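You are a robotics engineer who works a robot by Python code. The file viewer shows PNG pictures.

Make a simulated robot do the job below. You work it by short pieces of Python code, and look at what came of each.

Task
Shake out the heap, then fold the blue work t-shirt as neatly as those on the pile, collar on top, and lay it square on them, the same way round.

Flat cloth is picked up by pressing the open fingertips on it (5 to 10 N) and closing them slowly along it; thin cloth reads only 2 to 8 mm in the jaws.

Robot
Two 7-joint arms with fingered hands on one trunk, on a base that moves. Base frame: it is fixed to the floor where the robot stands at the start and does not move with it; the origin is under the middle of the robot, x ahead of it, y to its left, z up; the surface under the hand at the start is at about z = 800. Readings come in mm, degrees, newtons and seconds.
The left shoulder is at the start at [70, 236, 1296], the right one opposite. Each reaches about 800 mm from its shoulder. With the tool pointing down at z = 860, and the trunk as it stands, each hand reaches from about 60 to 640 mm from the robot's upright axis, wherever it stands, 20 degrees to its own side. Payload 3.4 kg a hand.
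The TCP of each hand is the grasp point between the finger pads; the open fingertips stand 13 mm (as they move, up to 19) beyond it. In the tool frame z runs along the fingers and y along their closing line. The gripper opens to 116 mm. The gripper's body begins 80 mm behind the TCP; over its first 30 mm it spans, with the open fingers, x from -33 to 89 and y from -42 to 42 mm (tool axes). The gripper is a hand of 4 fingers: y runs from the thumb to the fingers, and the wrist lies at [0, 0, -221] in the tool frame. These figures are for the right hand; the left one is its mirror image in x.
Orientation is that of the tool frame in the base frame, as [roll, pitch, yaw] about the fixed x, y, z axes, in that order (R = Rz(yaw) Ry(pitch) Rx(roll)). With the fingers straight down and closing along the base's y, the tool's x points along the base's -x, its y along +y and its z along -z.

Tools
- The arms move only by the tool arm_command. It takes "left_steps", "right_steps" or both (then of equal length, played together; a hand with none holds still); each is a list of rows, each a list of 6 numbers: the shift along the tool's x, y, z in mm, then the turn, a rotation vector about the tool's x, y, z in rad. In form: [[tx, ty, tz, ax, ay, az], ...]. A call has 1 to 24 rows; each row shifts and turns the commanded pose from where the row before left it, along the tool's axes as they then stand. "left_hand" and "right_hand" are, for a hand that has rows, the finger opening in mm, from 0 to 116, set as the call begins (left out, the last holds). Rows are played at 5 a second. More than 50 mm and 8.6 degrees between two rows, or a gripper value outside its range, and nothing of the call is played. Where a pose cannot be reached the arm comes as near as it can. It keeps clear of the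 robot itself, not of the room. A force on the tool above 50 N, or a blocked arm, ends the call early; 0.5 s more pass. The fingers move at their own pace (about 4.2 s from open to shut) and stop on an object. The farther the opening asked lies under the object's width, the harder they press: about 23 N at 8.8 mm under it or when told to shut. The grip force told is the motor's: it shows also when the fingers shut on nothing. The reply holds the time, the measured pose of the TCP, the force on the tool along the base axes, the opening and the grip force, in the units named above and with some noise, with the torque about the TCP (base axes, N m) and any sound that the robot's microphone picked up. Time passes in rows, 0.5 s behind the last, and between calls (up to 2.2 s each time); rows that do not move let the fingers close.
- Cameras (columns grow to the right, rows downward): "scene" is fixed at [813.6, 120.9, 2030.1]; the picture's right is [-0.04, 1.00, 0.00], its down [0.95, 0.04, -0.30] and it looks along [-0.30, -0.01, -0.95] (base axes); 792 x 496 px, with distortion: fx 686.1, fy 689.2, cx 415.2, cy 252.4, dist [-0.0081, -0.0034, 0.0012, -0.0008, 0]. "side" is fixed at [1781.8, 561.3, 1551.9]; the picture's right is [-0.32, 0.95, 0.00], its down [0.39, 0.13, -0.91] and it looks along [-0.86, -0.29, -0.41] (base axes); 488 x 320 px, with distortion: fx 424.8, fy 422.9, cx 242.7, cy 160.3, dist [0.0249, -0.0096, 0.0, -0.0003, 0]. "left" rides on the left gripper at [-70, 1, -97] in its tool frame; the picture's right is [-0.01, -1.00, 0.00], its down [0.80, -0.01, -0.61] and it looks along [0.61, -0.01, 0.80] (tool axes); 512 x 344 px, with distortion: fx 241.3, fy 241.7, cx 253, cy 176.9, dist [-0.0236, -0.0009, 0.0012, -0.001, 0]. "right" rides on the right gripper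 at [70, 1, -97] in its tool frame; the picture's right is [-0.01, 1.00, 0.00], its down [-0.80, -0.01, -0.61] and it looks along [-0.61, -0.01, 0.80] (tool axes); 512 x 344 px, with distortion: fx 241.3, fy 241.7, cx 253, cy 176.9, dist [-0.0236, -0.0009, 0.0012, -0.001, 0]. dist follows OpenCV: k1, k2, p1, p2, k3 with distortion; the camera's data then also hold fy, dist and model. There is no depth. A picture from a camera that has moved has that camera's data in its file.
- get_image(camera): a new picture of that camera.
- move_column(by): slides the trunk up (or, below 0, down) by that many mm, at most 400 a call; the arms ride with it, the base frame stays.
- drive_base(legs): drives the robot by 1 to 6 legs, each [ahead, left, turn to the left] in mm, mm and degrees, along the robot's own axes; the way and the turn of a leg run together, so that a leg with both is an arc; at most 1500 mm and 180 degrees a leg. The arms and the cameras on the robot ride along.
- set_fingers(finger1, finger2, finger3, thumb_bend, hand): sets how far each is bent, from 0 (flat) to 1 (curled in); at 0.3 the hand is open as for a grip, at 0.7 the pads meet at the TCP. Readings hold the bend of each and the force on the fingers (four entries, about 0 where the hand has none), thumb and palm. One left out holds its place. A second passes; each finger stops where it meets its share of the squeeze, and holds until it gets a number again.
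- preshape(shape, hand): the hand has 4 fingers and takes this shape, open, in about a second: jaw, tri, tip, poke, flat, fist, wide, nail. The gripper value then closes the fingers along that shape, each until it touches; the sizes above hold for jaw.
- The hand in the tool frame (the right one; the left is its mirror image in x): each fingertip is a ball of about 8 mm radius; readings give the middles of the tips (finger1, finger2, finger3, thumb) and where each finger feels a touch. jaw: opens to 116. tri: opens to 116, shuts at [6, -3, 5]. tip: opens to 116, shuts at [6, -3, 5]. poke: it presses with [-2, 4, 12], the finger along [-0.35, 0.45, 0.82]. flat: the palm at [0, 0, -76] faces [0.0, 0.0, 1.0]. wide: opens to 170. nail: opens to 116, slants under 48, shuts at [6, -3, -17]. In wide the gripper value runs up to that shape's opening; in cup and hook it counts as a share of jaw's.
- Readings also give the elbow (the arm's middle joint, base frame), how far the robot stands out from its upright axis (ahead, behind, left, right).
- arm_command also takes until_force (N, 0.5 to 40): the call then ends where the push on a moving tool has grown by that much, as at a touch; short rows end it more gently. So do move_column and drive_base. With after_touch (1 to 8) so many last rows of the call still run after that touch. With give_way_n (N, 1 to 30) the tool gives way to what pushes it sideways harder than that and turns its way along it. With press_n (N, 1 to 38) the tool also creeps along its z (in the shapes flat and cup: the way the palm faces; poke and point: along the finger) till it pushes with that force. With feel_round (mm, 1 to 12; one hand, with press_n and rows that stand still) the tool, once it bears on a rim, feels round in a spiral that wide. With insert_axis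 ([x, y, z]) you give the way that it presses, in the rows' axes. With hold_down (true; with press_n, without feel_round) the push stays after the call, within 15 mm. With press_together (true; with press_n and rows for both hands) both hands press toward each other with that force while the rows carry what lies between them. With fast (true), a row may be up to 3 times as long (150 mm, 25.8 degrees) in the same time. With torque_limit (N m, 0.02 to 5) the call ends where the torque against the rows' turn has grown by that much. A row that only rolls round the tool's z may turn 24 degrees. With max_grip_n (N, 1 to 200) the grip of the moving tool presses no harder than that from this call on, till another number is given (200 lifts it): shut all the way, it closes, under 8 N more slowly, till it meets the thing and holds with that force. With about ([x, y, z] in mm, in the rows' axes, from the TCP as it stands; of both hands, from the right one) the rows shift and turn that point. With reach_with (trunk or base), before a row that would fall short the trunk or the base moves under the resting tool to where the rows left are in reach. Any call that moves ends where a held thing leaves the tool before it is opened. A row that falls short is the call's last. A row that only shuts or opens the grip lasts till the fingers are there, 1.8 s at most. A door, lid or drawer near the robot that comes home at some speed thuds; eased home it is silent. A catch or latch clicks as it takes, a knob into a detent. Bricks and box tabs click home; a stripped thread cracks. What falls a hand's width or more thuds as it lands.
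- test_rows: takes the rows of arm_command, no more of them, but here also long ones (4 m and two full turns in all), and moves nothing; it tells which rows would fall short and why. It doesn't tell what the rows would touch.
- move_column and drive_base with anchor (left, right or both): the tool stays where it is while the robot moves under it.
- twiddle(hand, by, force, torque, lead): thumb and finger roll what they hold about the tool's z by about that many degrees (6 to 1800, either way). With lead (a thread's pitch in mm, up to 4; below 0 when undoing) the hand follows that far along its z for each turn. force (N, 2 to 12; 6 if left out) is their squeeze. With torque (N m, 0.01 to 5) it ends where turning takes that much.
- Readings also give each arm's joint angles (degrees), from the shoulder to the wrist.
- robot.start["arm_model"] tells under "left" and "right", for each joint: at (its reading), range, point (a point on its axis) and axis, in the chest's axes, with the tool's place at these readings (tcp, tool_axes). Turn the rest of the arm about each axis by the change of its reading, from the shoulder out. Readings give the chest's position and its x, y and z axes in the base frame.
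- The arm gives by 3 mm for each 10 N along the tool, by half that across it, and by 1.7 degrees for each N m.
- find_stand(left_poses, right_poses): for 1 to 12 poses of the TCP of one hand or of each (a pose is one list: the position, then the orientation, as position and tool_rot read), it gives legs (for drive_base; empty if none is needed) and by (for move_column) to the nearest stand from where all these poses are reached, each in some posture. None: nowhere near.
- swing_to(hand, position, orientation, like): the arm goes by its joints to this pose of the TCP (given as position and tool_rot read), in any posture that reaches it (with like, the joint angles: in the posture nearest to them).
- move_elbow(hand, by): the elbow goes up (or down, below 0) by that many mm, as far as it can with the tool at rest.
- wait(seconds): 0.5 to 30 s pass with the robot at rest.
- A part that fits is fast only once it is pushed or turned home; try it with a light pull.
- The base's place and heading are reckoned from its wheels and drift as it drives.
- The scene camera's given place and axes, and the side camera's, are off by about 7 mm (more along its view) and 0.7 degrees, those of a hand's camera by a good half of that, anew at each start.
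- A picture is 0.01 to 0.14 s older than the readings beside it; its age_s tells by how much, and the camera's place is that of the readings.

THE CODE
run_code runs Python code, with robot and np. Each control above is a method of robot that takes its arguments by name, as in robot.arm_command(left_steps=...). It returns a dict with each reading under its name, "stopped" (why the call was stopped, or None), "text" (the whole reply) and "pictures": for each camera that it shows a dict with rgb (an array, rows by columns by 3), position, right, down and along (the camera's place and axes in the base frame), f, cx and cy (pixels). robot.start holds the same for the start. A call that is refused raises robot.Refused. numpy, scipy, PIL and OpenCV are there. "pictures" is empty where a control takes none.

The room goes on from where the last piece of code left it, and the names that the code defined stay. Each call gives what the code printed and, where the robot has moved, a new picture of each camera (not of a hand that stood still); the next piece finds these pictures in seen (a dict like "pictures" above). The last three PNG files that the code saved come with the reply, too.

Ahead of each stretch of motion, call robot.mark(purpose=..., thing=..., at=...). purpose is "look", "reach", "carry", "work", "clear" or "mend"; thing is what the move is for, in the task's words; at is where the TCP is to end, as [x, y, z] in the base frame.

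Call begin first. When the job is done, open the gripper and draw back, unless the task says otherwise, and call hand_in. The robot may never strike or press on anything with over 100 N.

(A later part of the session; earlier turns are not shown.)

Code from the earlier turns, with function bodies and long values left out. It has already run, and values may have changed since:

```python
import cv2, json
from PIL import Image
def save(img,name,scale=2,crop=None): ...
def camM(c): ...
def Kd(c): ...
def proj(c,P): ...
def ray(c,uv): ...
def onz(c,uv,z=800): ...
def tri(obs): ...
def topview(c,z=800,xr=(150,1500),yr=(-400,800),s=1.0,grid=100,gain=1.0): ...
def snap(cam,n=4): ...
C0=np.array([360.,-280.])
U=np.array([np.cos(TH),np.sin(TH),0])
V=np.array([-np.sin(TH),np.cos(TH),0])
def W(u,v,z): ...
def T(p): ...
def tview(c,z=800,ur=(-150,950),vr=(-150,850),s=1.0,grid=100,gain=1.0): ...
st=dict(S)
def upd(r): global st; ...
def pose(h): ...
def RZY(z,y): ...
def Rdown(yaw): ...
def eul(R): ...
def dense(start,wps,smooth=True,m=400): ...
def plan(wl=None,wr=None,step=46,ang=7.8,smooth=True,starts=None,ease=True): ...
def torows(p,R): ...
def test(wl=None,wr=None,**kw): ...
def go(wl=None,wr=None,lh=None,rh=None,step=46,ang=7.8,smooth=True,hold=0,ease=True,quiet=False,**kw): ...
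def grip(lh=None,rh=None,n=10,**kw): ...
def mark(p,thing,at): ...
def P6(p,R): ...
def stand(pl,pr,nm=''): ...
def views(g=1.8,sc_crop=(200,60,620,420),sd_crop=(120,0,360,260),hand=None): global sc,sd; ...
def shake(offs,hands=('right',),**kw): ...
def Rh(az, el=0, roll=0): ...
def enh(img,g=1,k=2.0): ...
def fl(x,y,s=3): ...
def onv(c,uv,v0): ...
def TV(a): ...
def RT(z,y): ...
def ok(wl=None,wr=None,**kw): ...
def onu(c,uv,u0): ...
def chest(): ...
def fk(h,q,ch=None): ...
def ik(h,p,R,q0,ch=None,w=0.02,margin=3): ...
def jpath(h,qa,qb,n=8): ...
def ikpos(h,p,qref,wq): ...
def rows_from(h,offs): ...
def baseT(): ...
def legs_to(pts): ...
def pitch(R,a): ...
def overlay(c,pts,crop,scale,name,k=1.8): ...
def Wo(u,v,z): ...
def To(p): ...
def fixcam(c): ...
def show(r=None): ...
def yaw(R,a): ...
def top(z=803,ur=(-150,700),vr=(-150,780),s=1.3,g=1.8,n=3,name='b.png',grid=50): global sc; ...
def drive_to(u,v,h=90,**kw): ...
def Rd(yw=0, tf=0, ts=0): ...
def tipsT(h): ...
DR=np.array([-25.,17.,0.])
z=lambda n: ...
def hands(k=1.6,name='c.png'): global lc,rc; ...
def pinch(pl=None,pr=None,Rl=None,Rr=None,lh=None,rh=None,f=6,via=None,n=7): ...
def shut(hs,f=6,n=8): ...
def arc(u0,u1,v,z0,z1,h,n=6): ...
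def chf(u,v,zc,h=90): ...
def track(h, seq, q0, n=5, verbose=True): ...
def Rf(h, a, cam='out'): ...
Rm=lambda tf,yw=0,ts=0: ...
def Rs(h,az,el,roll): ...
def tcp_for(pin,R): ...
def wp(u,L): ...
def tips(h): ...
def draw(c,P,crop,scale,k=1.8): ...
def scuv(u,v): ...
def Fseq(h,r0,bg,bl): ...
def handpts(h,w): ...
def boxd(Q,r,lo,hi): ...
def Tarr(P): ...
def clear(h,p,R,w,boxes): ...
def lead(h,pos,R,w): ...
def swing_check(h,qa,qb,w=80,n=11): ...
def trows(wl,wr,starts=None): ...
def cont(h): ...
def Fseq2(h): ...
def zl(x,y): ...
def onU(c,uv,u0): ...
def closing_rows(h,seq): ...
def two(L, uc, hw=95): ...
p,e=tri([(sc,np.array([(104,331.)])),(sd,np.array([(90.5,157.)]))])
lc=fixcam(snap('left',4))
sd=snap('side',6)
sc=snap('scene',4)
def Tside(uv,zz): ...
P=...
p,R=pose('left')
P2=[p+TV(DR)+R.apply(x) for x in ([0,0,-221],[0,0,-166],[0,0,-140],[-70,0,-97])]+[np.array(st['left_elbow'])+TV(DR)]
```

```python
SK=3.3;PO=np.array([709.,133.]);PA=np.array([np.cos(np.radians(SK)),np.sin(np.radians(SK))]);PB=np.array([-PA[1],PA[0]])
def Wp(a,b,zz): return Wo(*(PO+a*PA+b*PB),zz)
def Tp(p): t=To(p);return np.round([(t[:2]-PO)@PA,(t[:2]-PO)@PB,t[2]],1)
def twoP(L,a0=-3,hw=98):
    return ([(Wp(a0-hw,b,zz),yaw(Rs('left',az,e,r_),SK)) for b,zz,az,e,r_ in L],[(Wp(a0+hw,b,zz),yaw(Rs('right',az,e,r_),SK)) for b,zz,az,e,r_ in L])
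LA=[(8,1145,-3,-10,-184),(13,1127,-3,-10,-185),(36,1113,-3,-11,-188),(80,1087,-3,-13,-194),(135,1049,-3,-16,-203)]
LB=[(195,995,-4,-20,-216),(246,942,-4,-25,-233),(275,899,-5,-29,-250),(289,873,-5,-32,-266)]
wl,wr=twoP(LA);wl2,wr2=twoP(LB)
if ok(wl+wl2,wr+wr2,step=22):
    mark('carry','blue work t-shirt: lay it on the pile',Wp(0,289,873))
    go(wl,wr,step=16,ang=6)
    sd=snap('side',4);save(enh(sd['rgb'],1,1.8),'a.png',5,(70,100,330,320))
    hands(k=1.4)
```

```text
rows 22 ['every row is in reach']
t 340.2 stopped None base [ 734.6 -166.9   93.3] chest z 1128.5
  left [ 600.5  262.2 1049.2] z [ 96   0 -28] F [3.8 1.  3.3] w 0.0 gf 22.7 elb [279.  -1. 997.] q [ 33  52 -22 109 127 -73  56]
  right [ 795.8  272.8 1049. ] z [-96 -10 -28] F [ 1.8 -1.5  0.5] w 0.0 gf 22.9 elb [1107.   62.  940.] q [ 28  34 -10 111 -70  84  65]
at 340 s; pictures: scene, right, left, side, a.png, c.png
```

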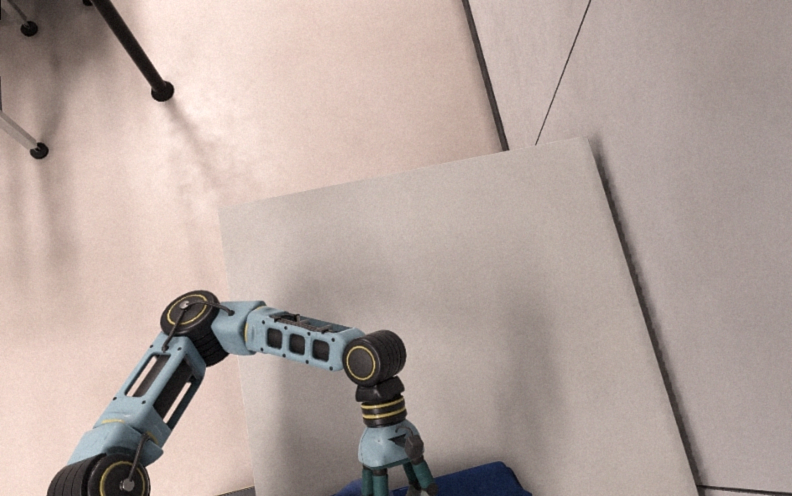

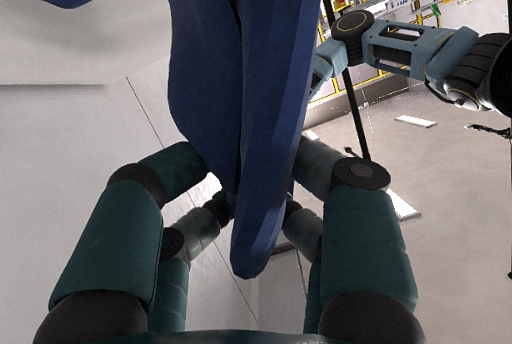

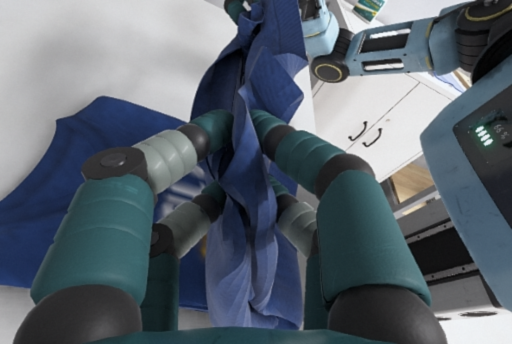

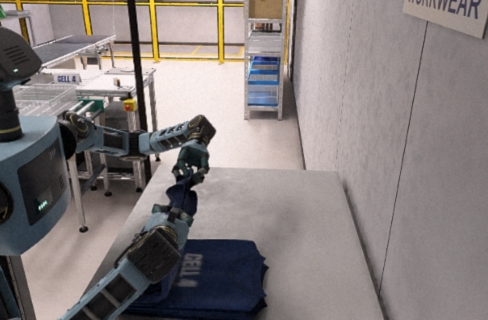

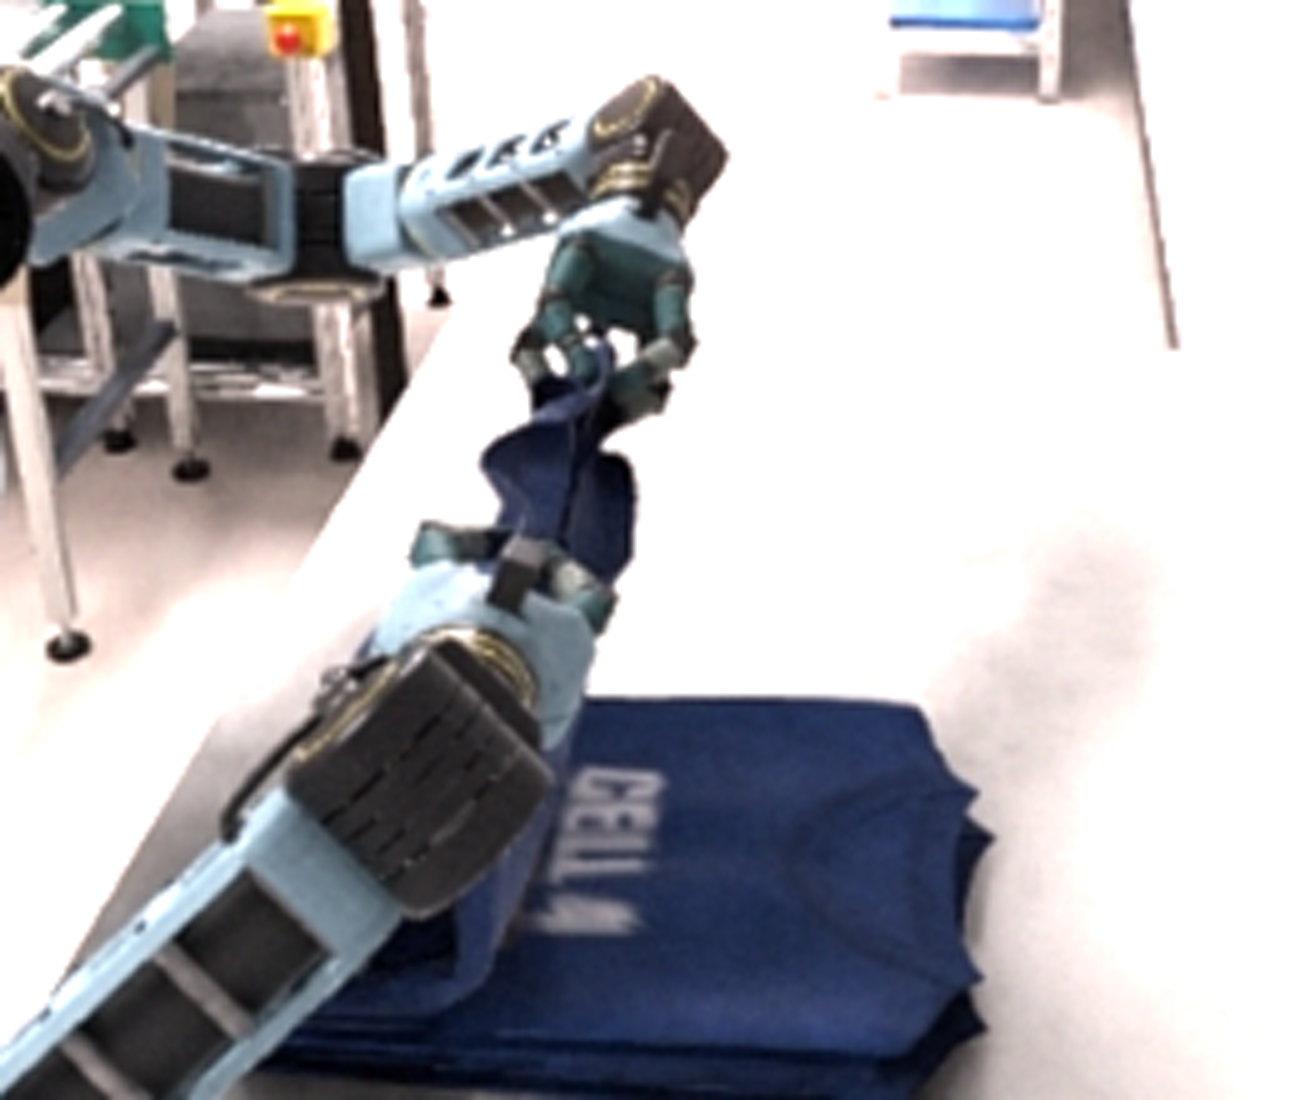

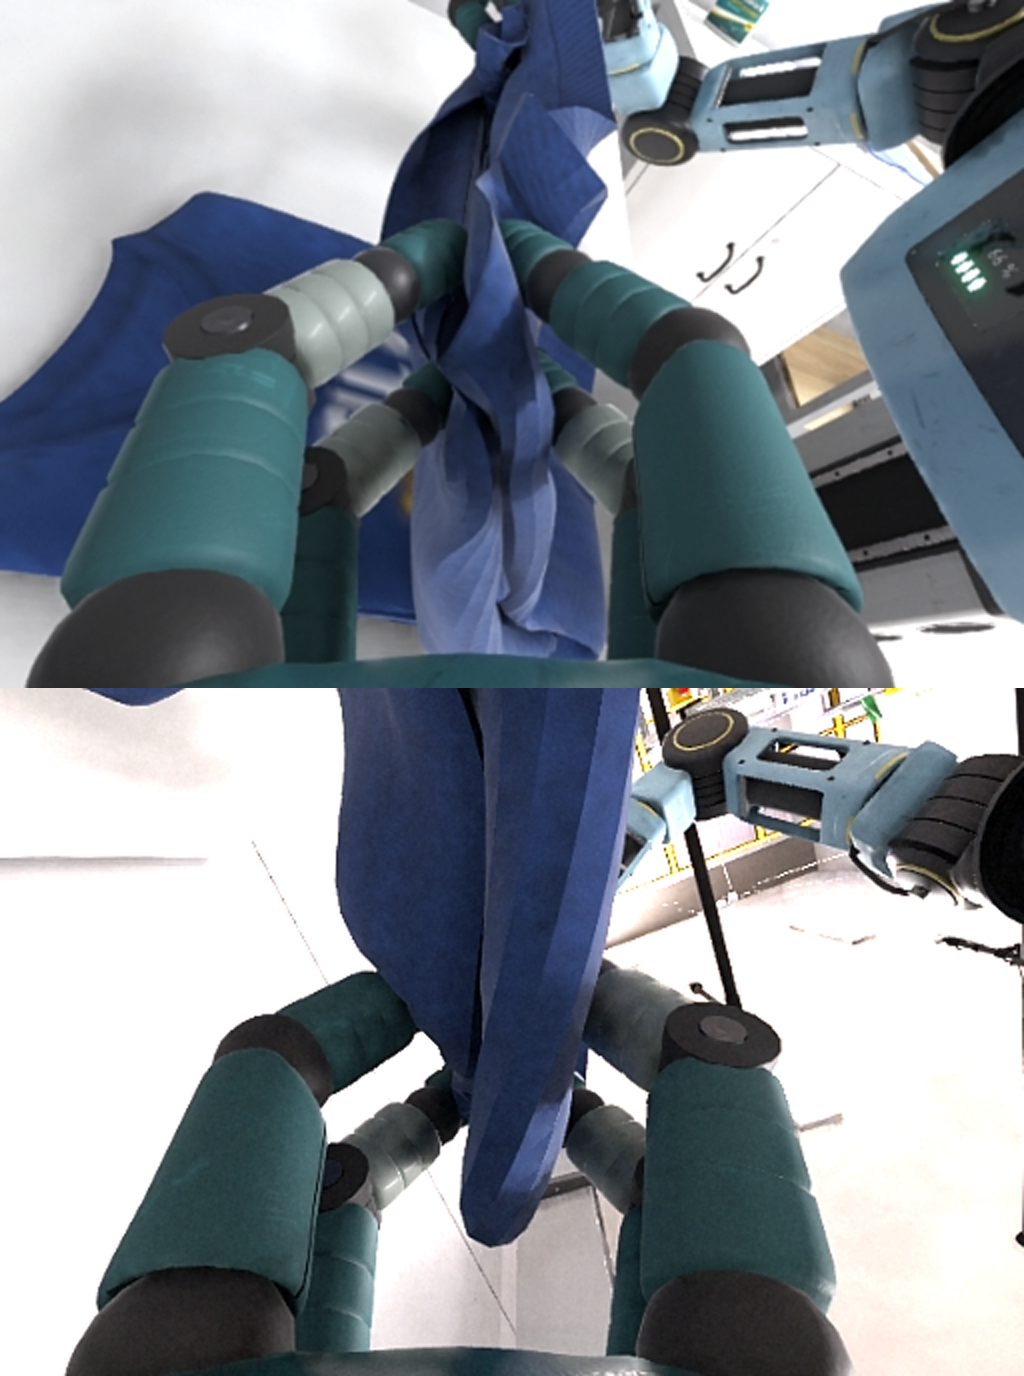

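```python
def Pf(P):
    t=T(P);return np.round([(t[:2]-PO)@PA,(t[:2]-PO)@PB,t[2]],1)
for nm,uv,zz in (('far right corner',(102,96),830),('right neck',(56,120),832),('right edge',(185,121),832),('left edge far',(5,286),830),('left edge mid',(190,307),830),('packet left fold corner',(302,322),860),('packet right fold corner',(297,192),860)):
    print(nm,Pf(onz(lc,np.array([uv],float),zz)[0]))
print(Tp(pose('left')[0]),Tp(pose('right')[0]))
```

```text
far right corner [139.  318.7 830. ]
right neck [ 65.1 347.2 832. ]
right edge [142.5 187.7 832. ]
left edge far [-138.8  292.5  830. ]
left edge mid [-134.6  118.6  830. ]
packet left fold corner [-139.6   -7.5  860. ]
packet right fold corner [ 41.3 -10.6 860. ]
[-100.8  135.2 1049.2] [  94.7  134.6 1049. ]
at 340 s; pictures: none, as the robot has not moved
```

```python
wl,wr=twoP(LB,a0=-2)
if ok(wl,wr,step=16,ang=6):
    go(wl,wr,step=16,ang=6)
    sd=snap('side',4);save(enh(sd['rgb'],1,1.8),'a.png',5,(70,130,330,320))
    hands(k=1.4)
    top(g=2.3,n=2,ur=(400,680),vr=(50,600),s=2.2,z=845)
```

```text
rows 17 ['every row is in reach']
t 344.9 stopped None base [ 734.6 -166.9   93.3] chest z 1127.5
  left [592.  416.1 872.8] z [ 85  -2 -53] F [ 0.6  0.6 -0.3] w 0.0 gf 23.3 elb [ 384.  114. 1012.] q [ 59  26 -47  48 109 -84  89]
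  right [788.1 426.4 872.4] z [-84 -13 -53] F [ 1.4 -2.1  0.6] w 0.0 gf 23.0 elb [1030.  151.  993.] q [ 54  20 -34  50 -84  87  93]
at 348 s; pictures: scene, right, left, side, a.png, c.png, b.png
```

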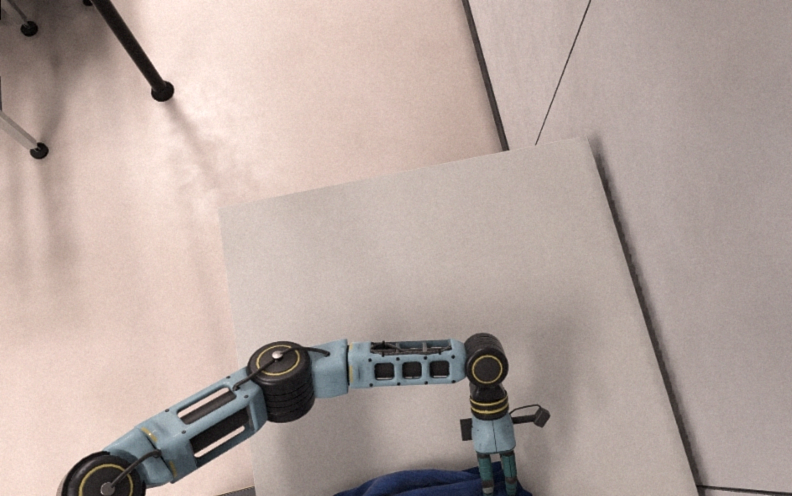

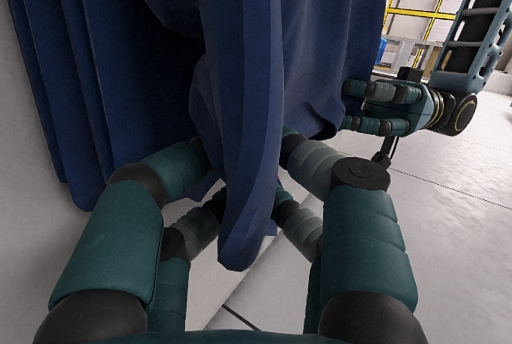

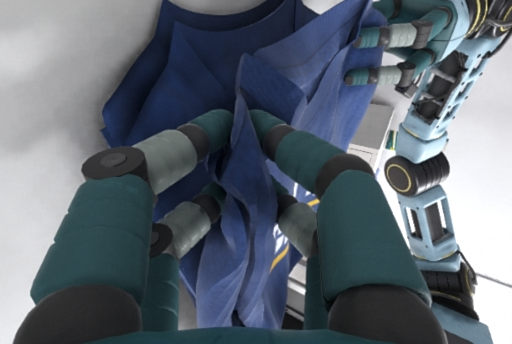

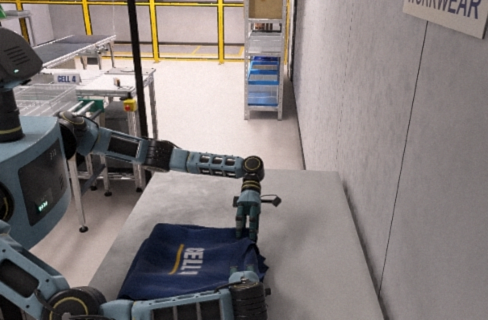

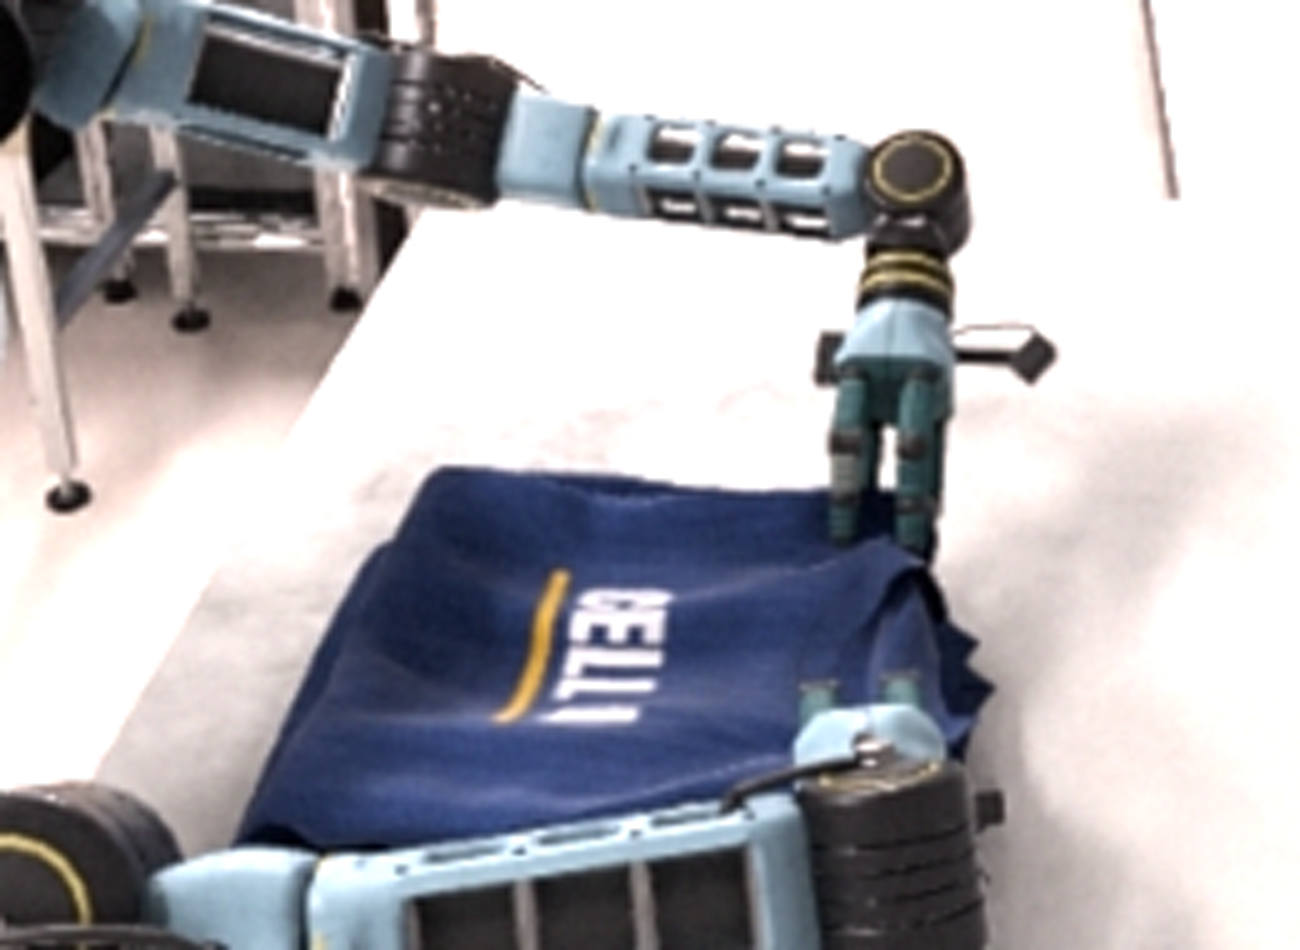

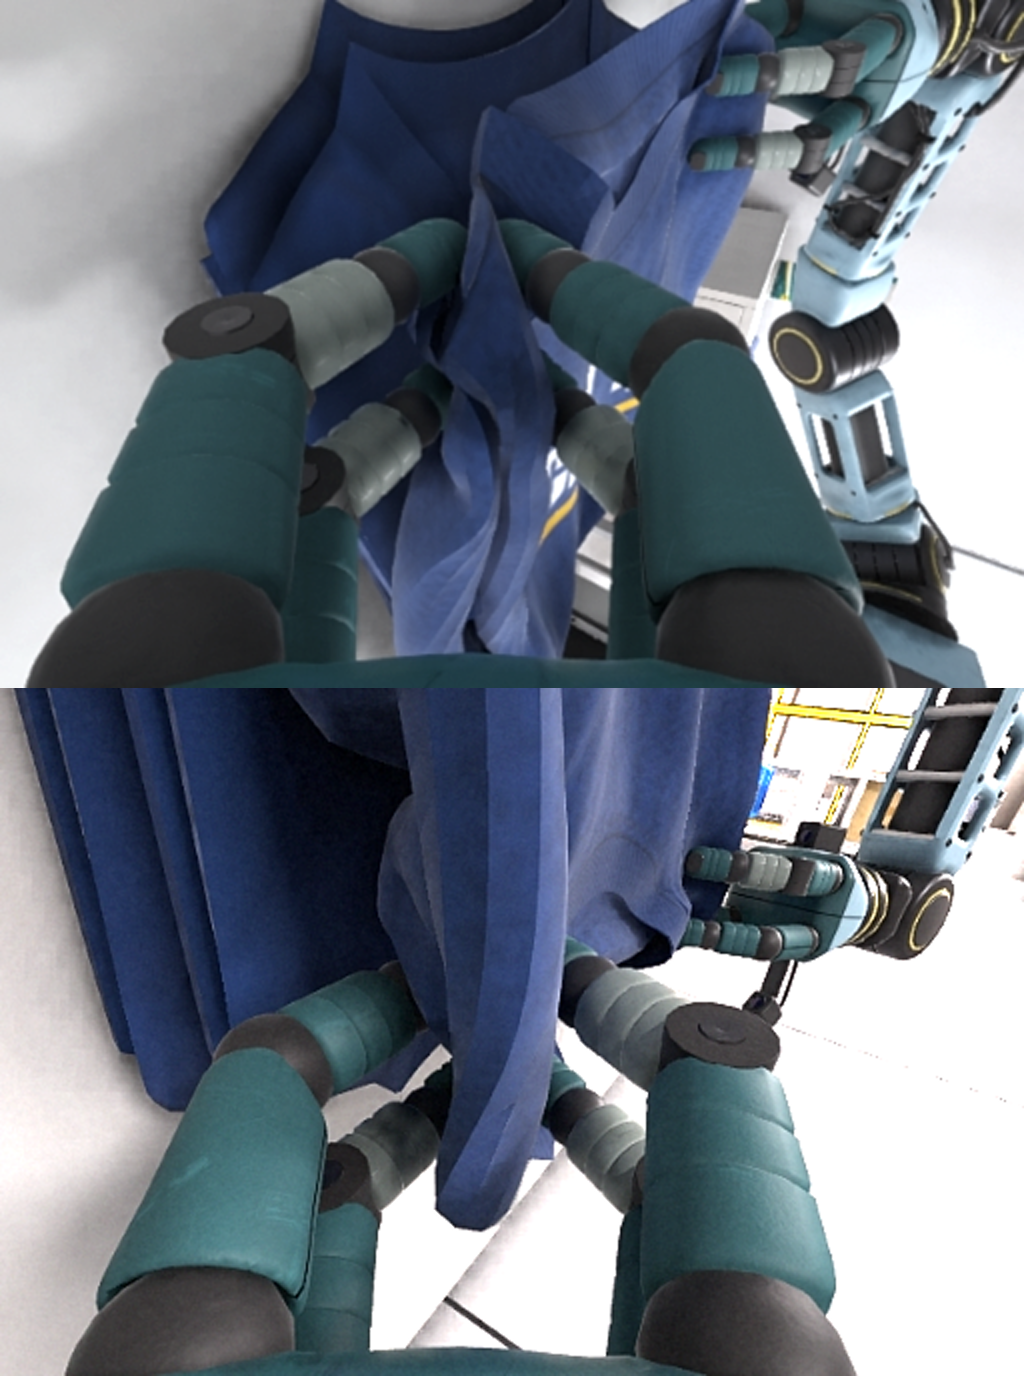

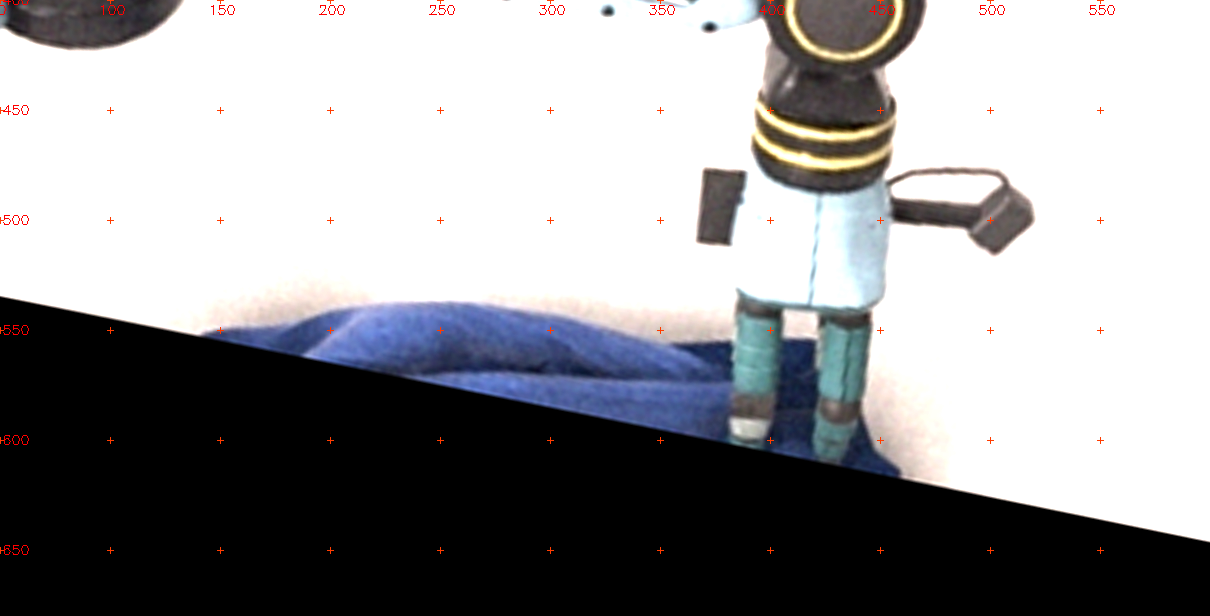

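```python
mark('clear','blue work t-shirt: let go on the pile',Wp(-170,285,875))
grip(lh=28,rh=28,n=5)
def Rp(h,az,el,roll): return yaw(Rs(h,az,el,roll),SK)
wl=[(Wp(-128,289,872),Rp('left',-5,-33,-268)),(Wp(-168,288,872),Rp('left',-4,-34,-270))]
wr=[(Wp(124,289,872),Rp('right',-5,-33,-268)),(Wp(170,288,872),Rp('right',-4,-34,-270))]
wl2=[(Wp(-185,270,920),Rp('left',0,-45,-270)),(Wp(-175,215,985),Rp('left',0,-62,-270))]
wr2=[(Wp(187,270,920),Rp('right',0,-45,-270)),(Wp(177,215,985),Rp('right',0,-62,-270))]
if ok(wl+wl2,wr+wr2,step=20):
    go(wl,wr,step=12,quiet=True)
    hands(k=1.4,name='b.png')
    go(wl2,wr2,step=30)
    sd=snap('side',4);save(enh(sd['rgb'],1,1.8),'a.png',5,(70,130,330,320))
    hands(k=1.4)
```

```text
t 350.1 stopped None base [ 734.6 -166.9   93.3] chest z 1127.5
  left [592.  416.4 872.7] z [ 85  -2 -53] F [ 0.5  0.9 -0.3] w 29.7 gf 0.1 elb [ 383.  114. 1012.] q [ 59  26 -47  48 109 -84  89]
  right [788.  426.4 872.3] z [-84 -13 -53] F [ 2.  -1.8  0.1] w 16.5 gf 0.6 elb [1031.  151.  993.] q [ 54  20 -34  50 -84  87  93]
rows 12 ['every row is in reach']
t 354.4 stopped None base [ 734.6 -166.9   93.3] chest z 1128.0
  left [522.6 337.  985.5] z [ 47   3 -88] F [ 0.3  0.3 -0.2] w 29.7 gf 0.0 elb [ 293.   71. 1077.] q [ 70  49 -53  91  99 -94 130]
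  right [873.5 357.4 985. ] z [-47  -3 -88] F [ 0.7 -1.   0. ] w 29.7 gf 0.0 elb [1122.  131. 1043.] q [ 61  41 -39  92 -90 102 133]
at 354 s; pictures: scene, right, left, side, b.png, a.png, c.png
```

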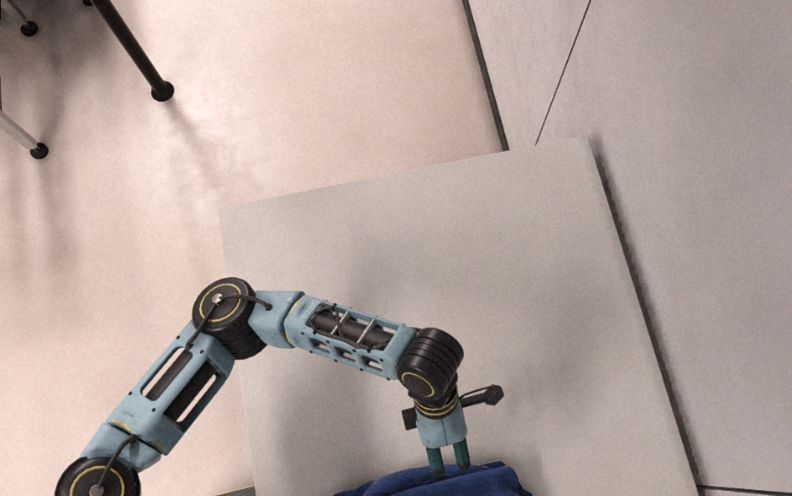

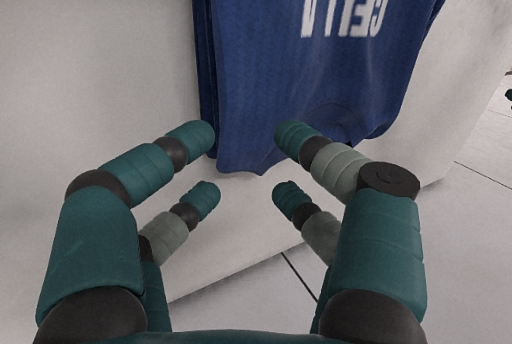

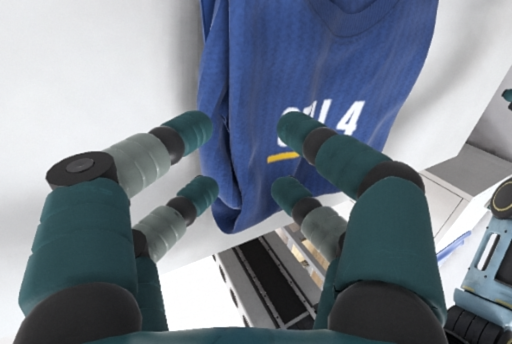

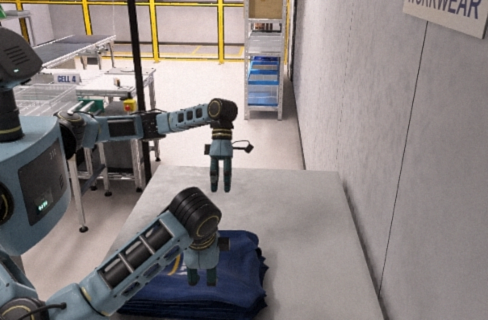

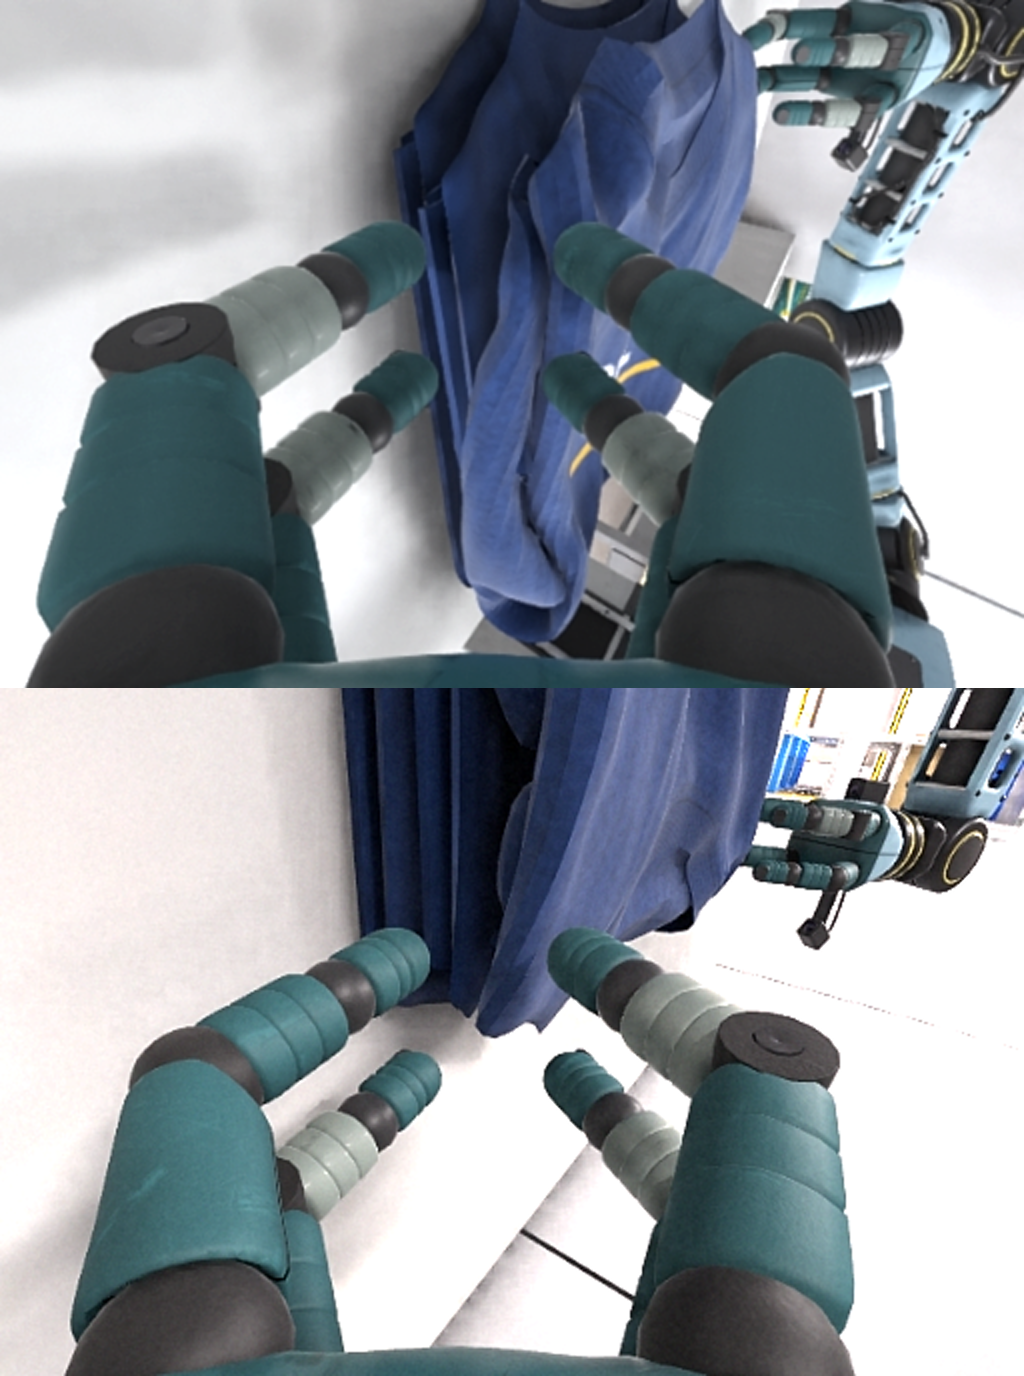

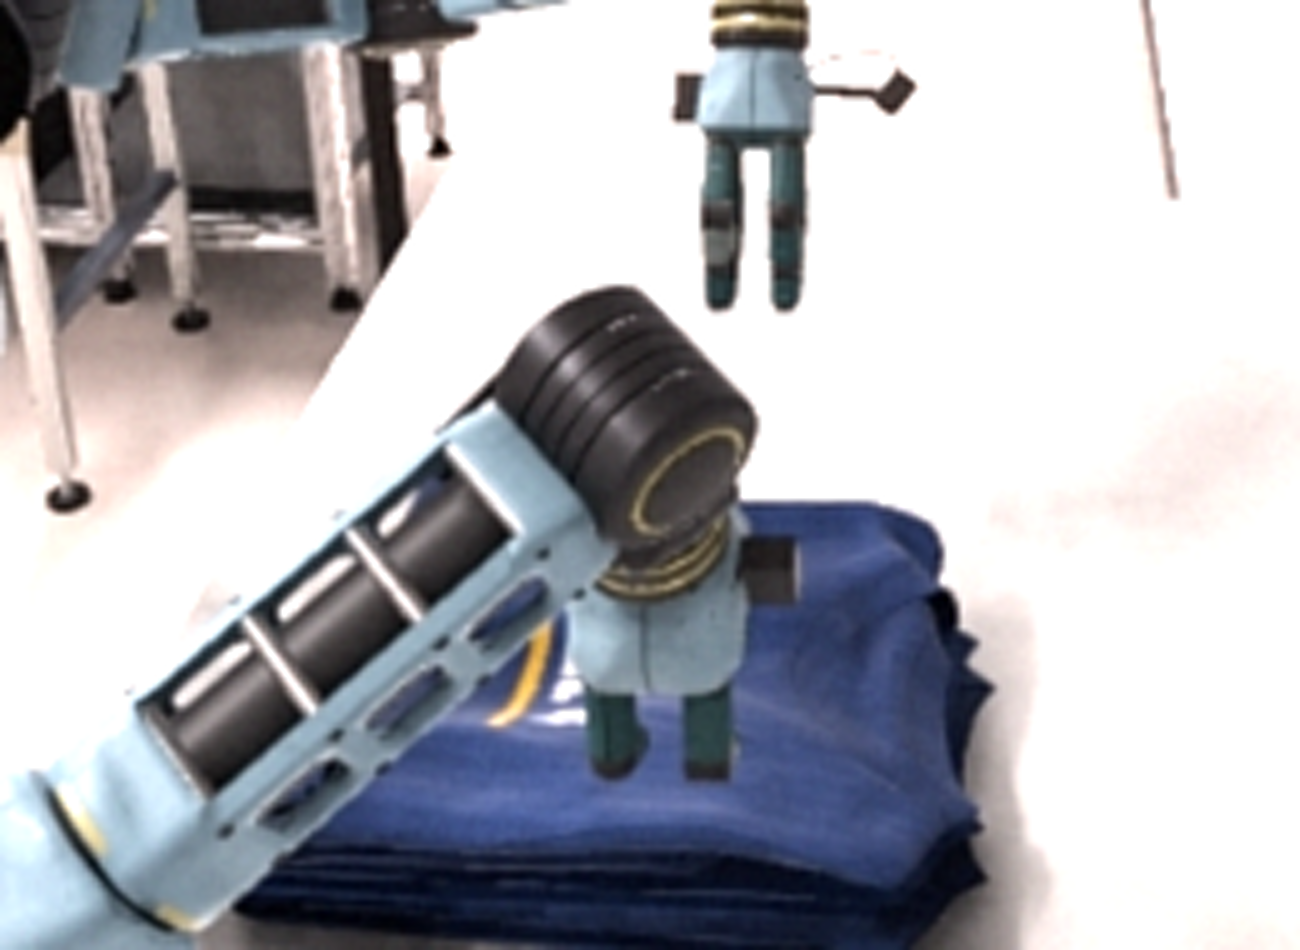

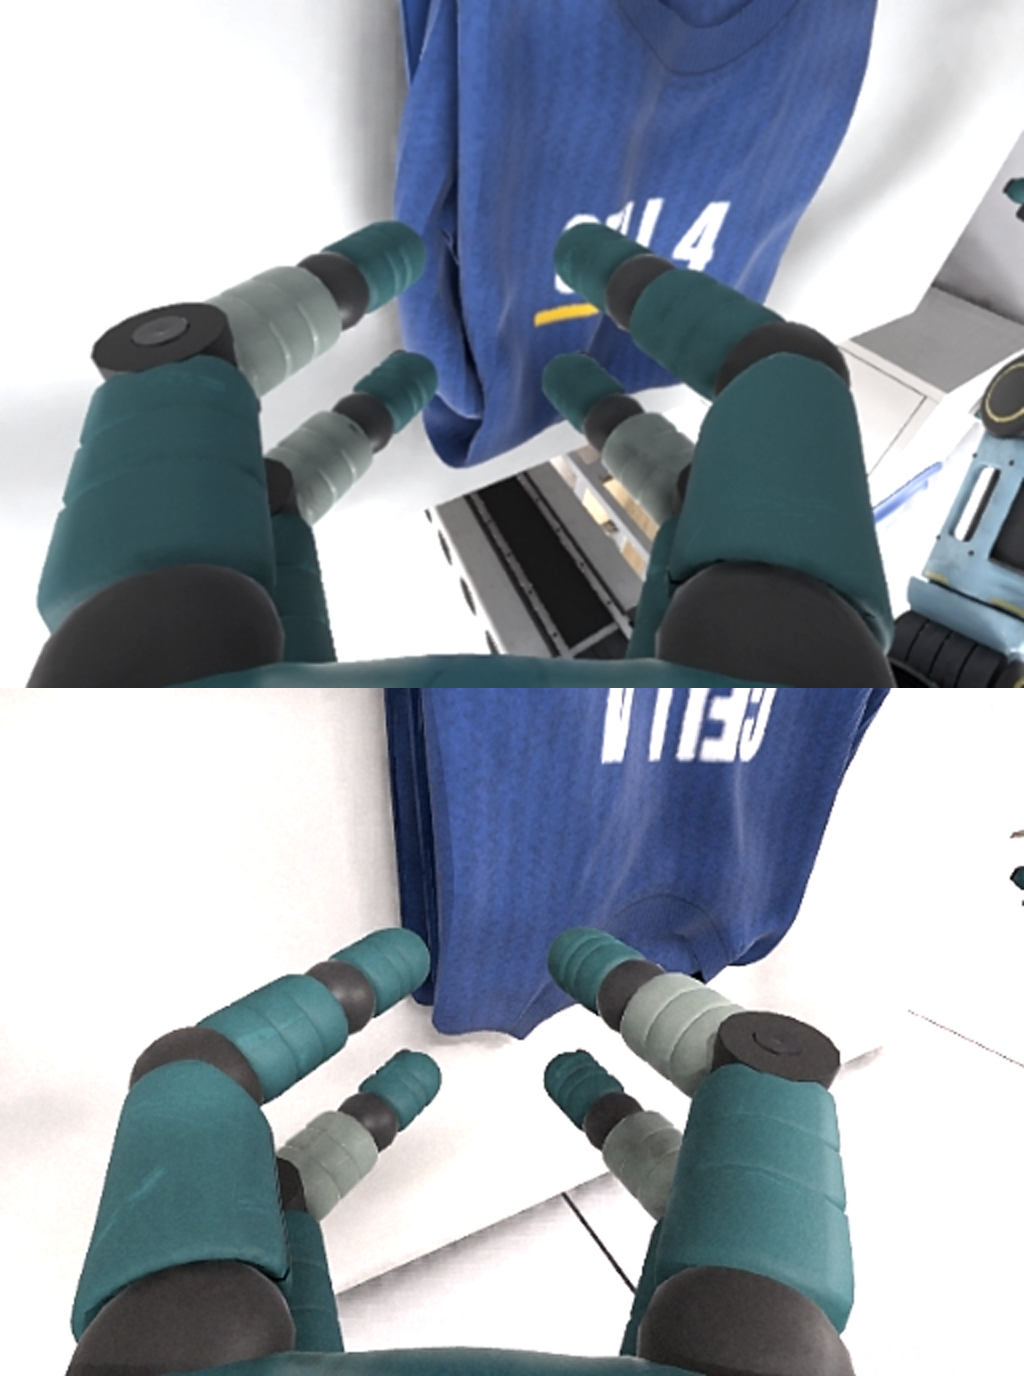

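```python
lc=fixcam(snap('left',6));rc=fixcam(snap('right',6));sc=snap('scene',5);sd=snap('side',5)
def pview(c,zz,ar=(-200,200),br=(-50,400),s=1.6,gain=1.0,off=(0,0),grid=True):
    A,B_=np.meshgrid(np.arange(ar[0],ar[1],1/s),np.arange(br[1],br[0],-1/s))
    t=PO+np.array(off)+A.ravel()[:,None]*PA+B_.ravel()[:,None]*PB
    P=np.r_[C0,zz]+t[:,:1]*U+t[:,1:]*V
    uv=proj(c,P).reshape(*A.shape,2).astype(np.float32)
    im=np.clip(cv2.remap(c['rgb'],uv[...,0],uv[...,1],cv2.INTER_CUBIC).astype(float)*gain,0,255).astype(np.uint8)
    if grid:
        f=lambda a,b:(int((a-ar[0])*s),int((br[1]-b)*s))
        ol=[(-135,0),(-138,312),(-82,346),(-10,333),(65,347),(139,319),(141,0),(-135,0)]
        for p,q in zip(ol[:-1],ol[1:]):cv2.line(im,f(*p),f(*q),(255,60,0),1)
        for b in range(0,400,50):
            cv2.putText(im,str(b),(2,f(0,b)[1]+4),0,0.4,(255,0,0),1)
            for a in range(-150,200,50):cv2.drawMarker(im,f(a,b),(255,160,0),0,5,1)
    return im
Image.fromarray(np.hstack([pview(lc,860,gain=1.2),pview(rc,860,gain=2.0)])).save('b.png')
Image.fromarray(np.hstack([pview(sc,855,gain=2.4,off=(0,-8)),pview(sd,860,gain=2.0,off=(0,-18))])).save('a.png')
def tr2(a,b):
    p,e=tri([(lc,np.array([a],float)/2),(rc,(np.array([b],float)-[0,688])/2)]);return Pf(p),np.round(e,1)
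print('collar seam',tr2((690,74),(660,893)),'4 top',tr2((722,203),(610,761)))
```

```text
collar seam (array([  3.9, 250.1, 859.9]), array([0.1, 0.1])) 4 top (array([ 55. , 174.5, 863.2]), array([1.3, 1.3]))
at 354 s; pictures: b.png, a.png
```

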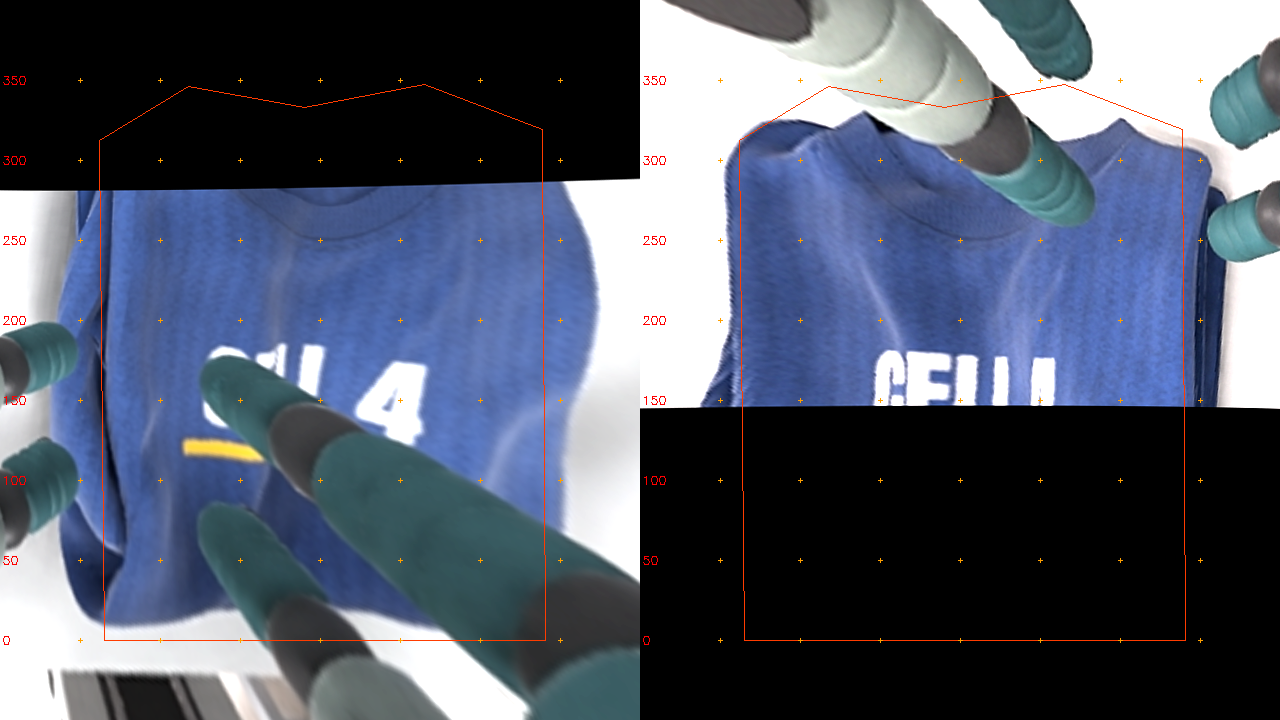

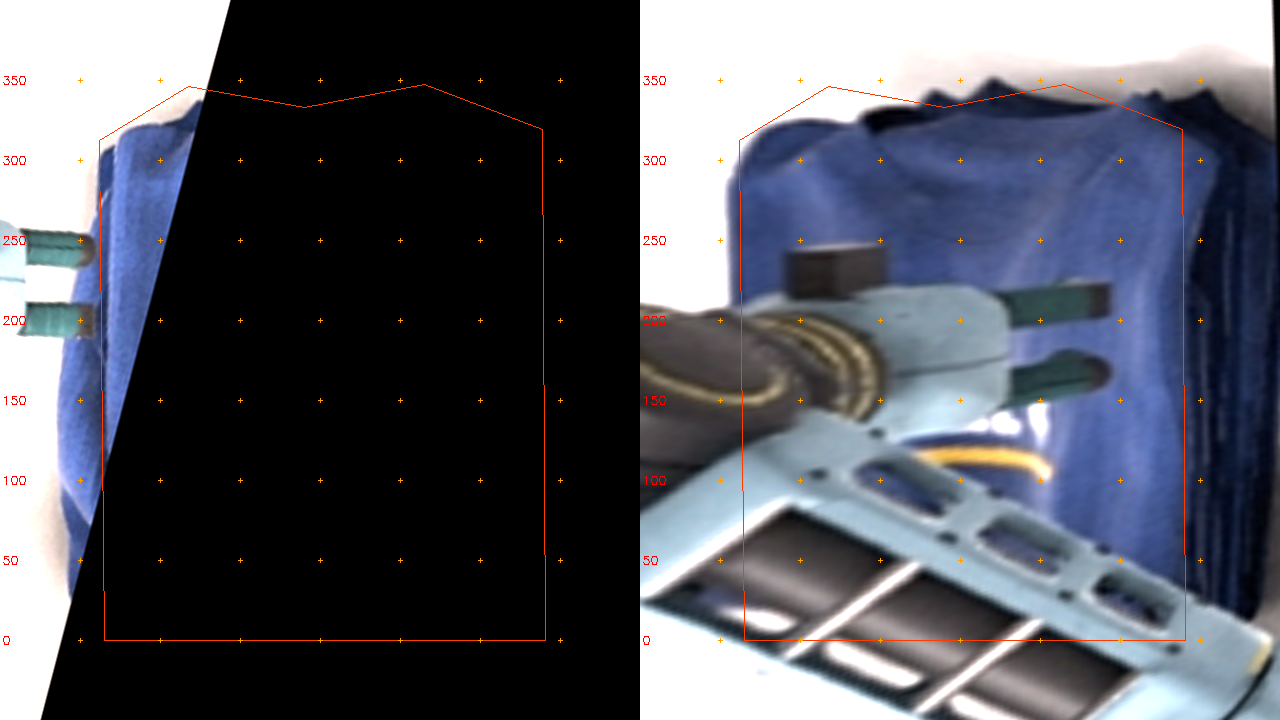

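```python
RL=Rp('left',0,-28,-270);RR=Rp('right',0,-68,-270)
wl=[(Wp(-200,190,915),Rp('left',0,-44,-270)),(Wp(-196,172,855),RL)]
wr=[(Wp(112,226,925),RR),(Wp(102,226,872),RR)]
if ok(wl,wr,step=30):
    mark('work','blue work t-shirt: pat flat and tuck in the left side',Wp(-143,172,855))
    go(wl,wr,lh=6,rh=6,step=26,quiet=True)
    r=upd(robot.arm_command(right_steps=z(6),press_n=4));show(r)
    print(Tp(pose('left')[0]),Tp(pose('right')[0]))
    hands(k=1.4)
```

```text
rows 7 ['every row is in reach']
t 359.0 stopped None base [ 734.6 -166.9   93.3] chest z 1127.2
  left [502.4 293.3 855. ] z [ 88   5 -48] F [ 0.1  0.9 -0.2] w 5.3 gf 0.1 elb [ 264.  -17. 1012.] q [ 35  60 -45  86 128 -72  92]
  right [796.9 365.  870.4] z [-38  -2 -93] F [ 0.6 -0.7  1.8] w 5.5 gf 0.2 elb [1076.  142. 1006.] q [  57   31  -51   87 -104   91  135]
[-197.   171.9  855. ] [101.1 226.5 870.4]
at 359 s; pictures: scene, right, left, side, c.png
```

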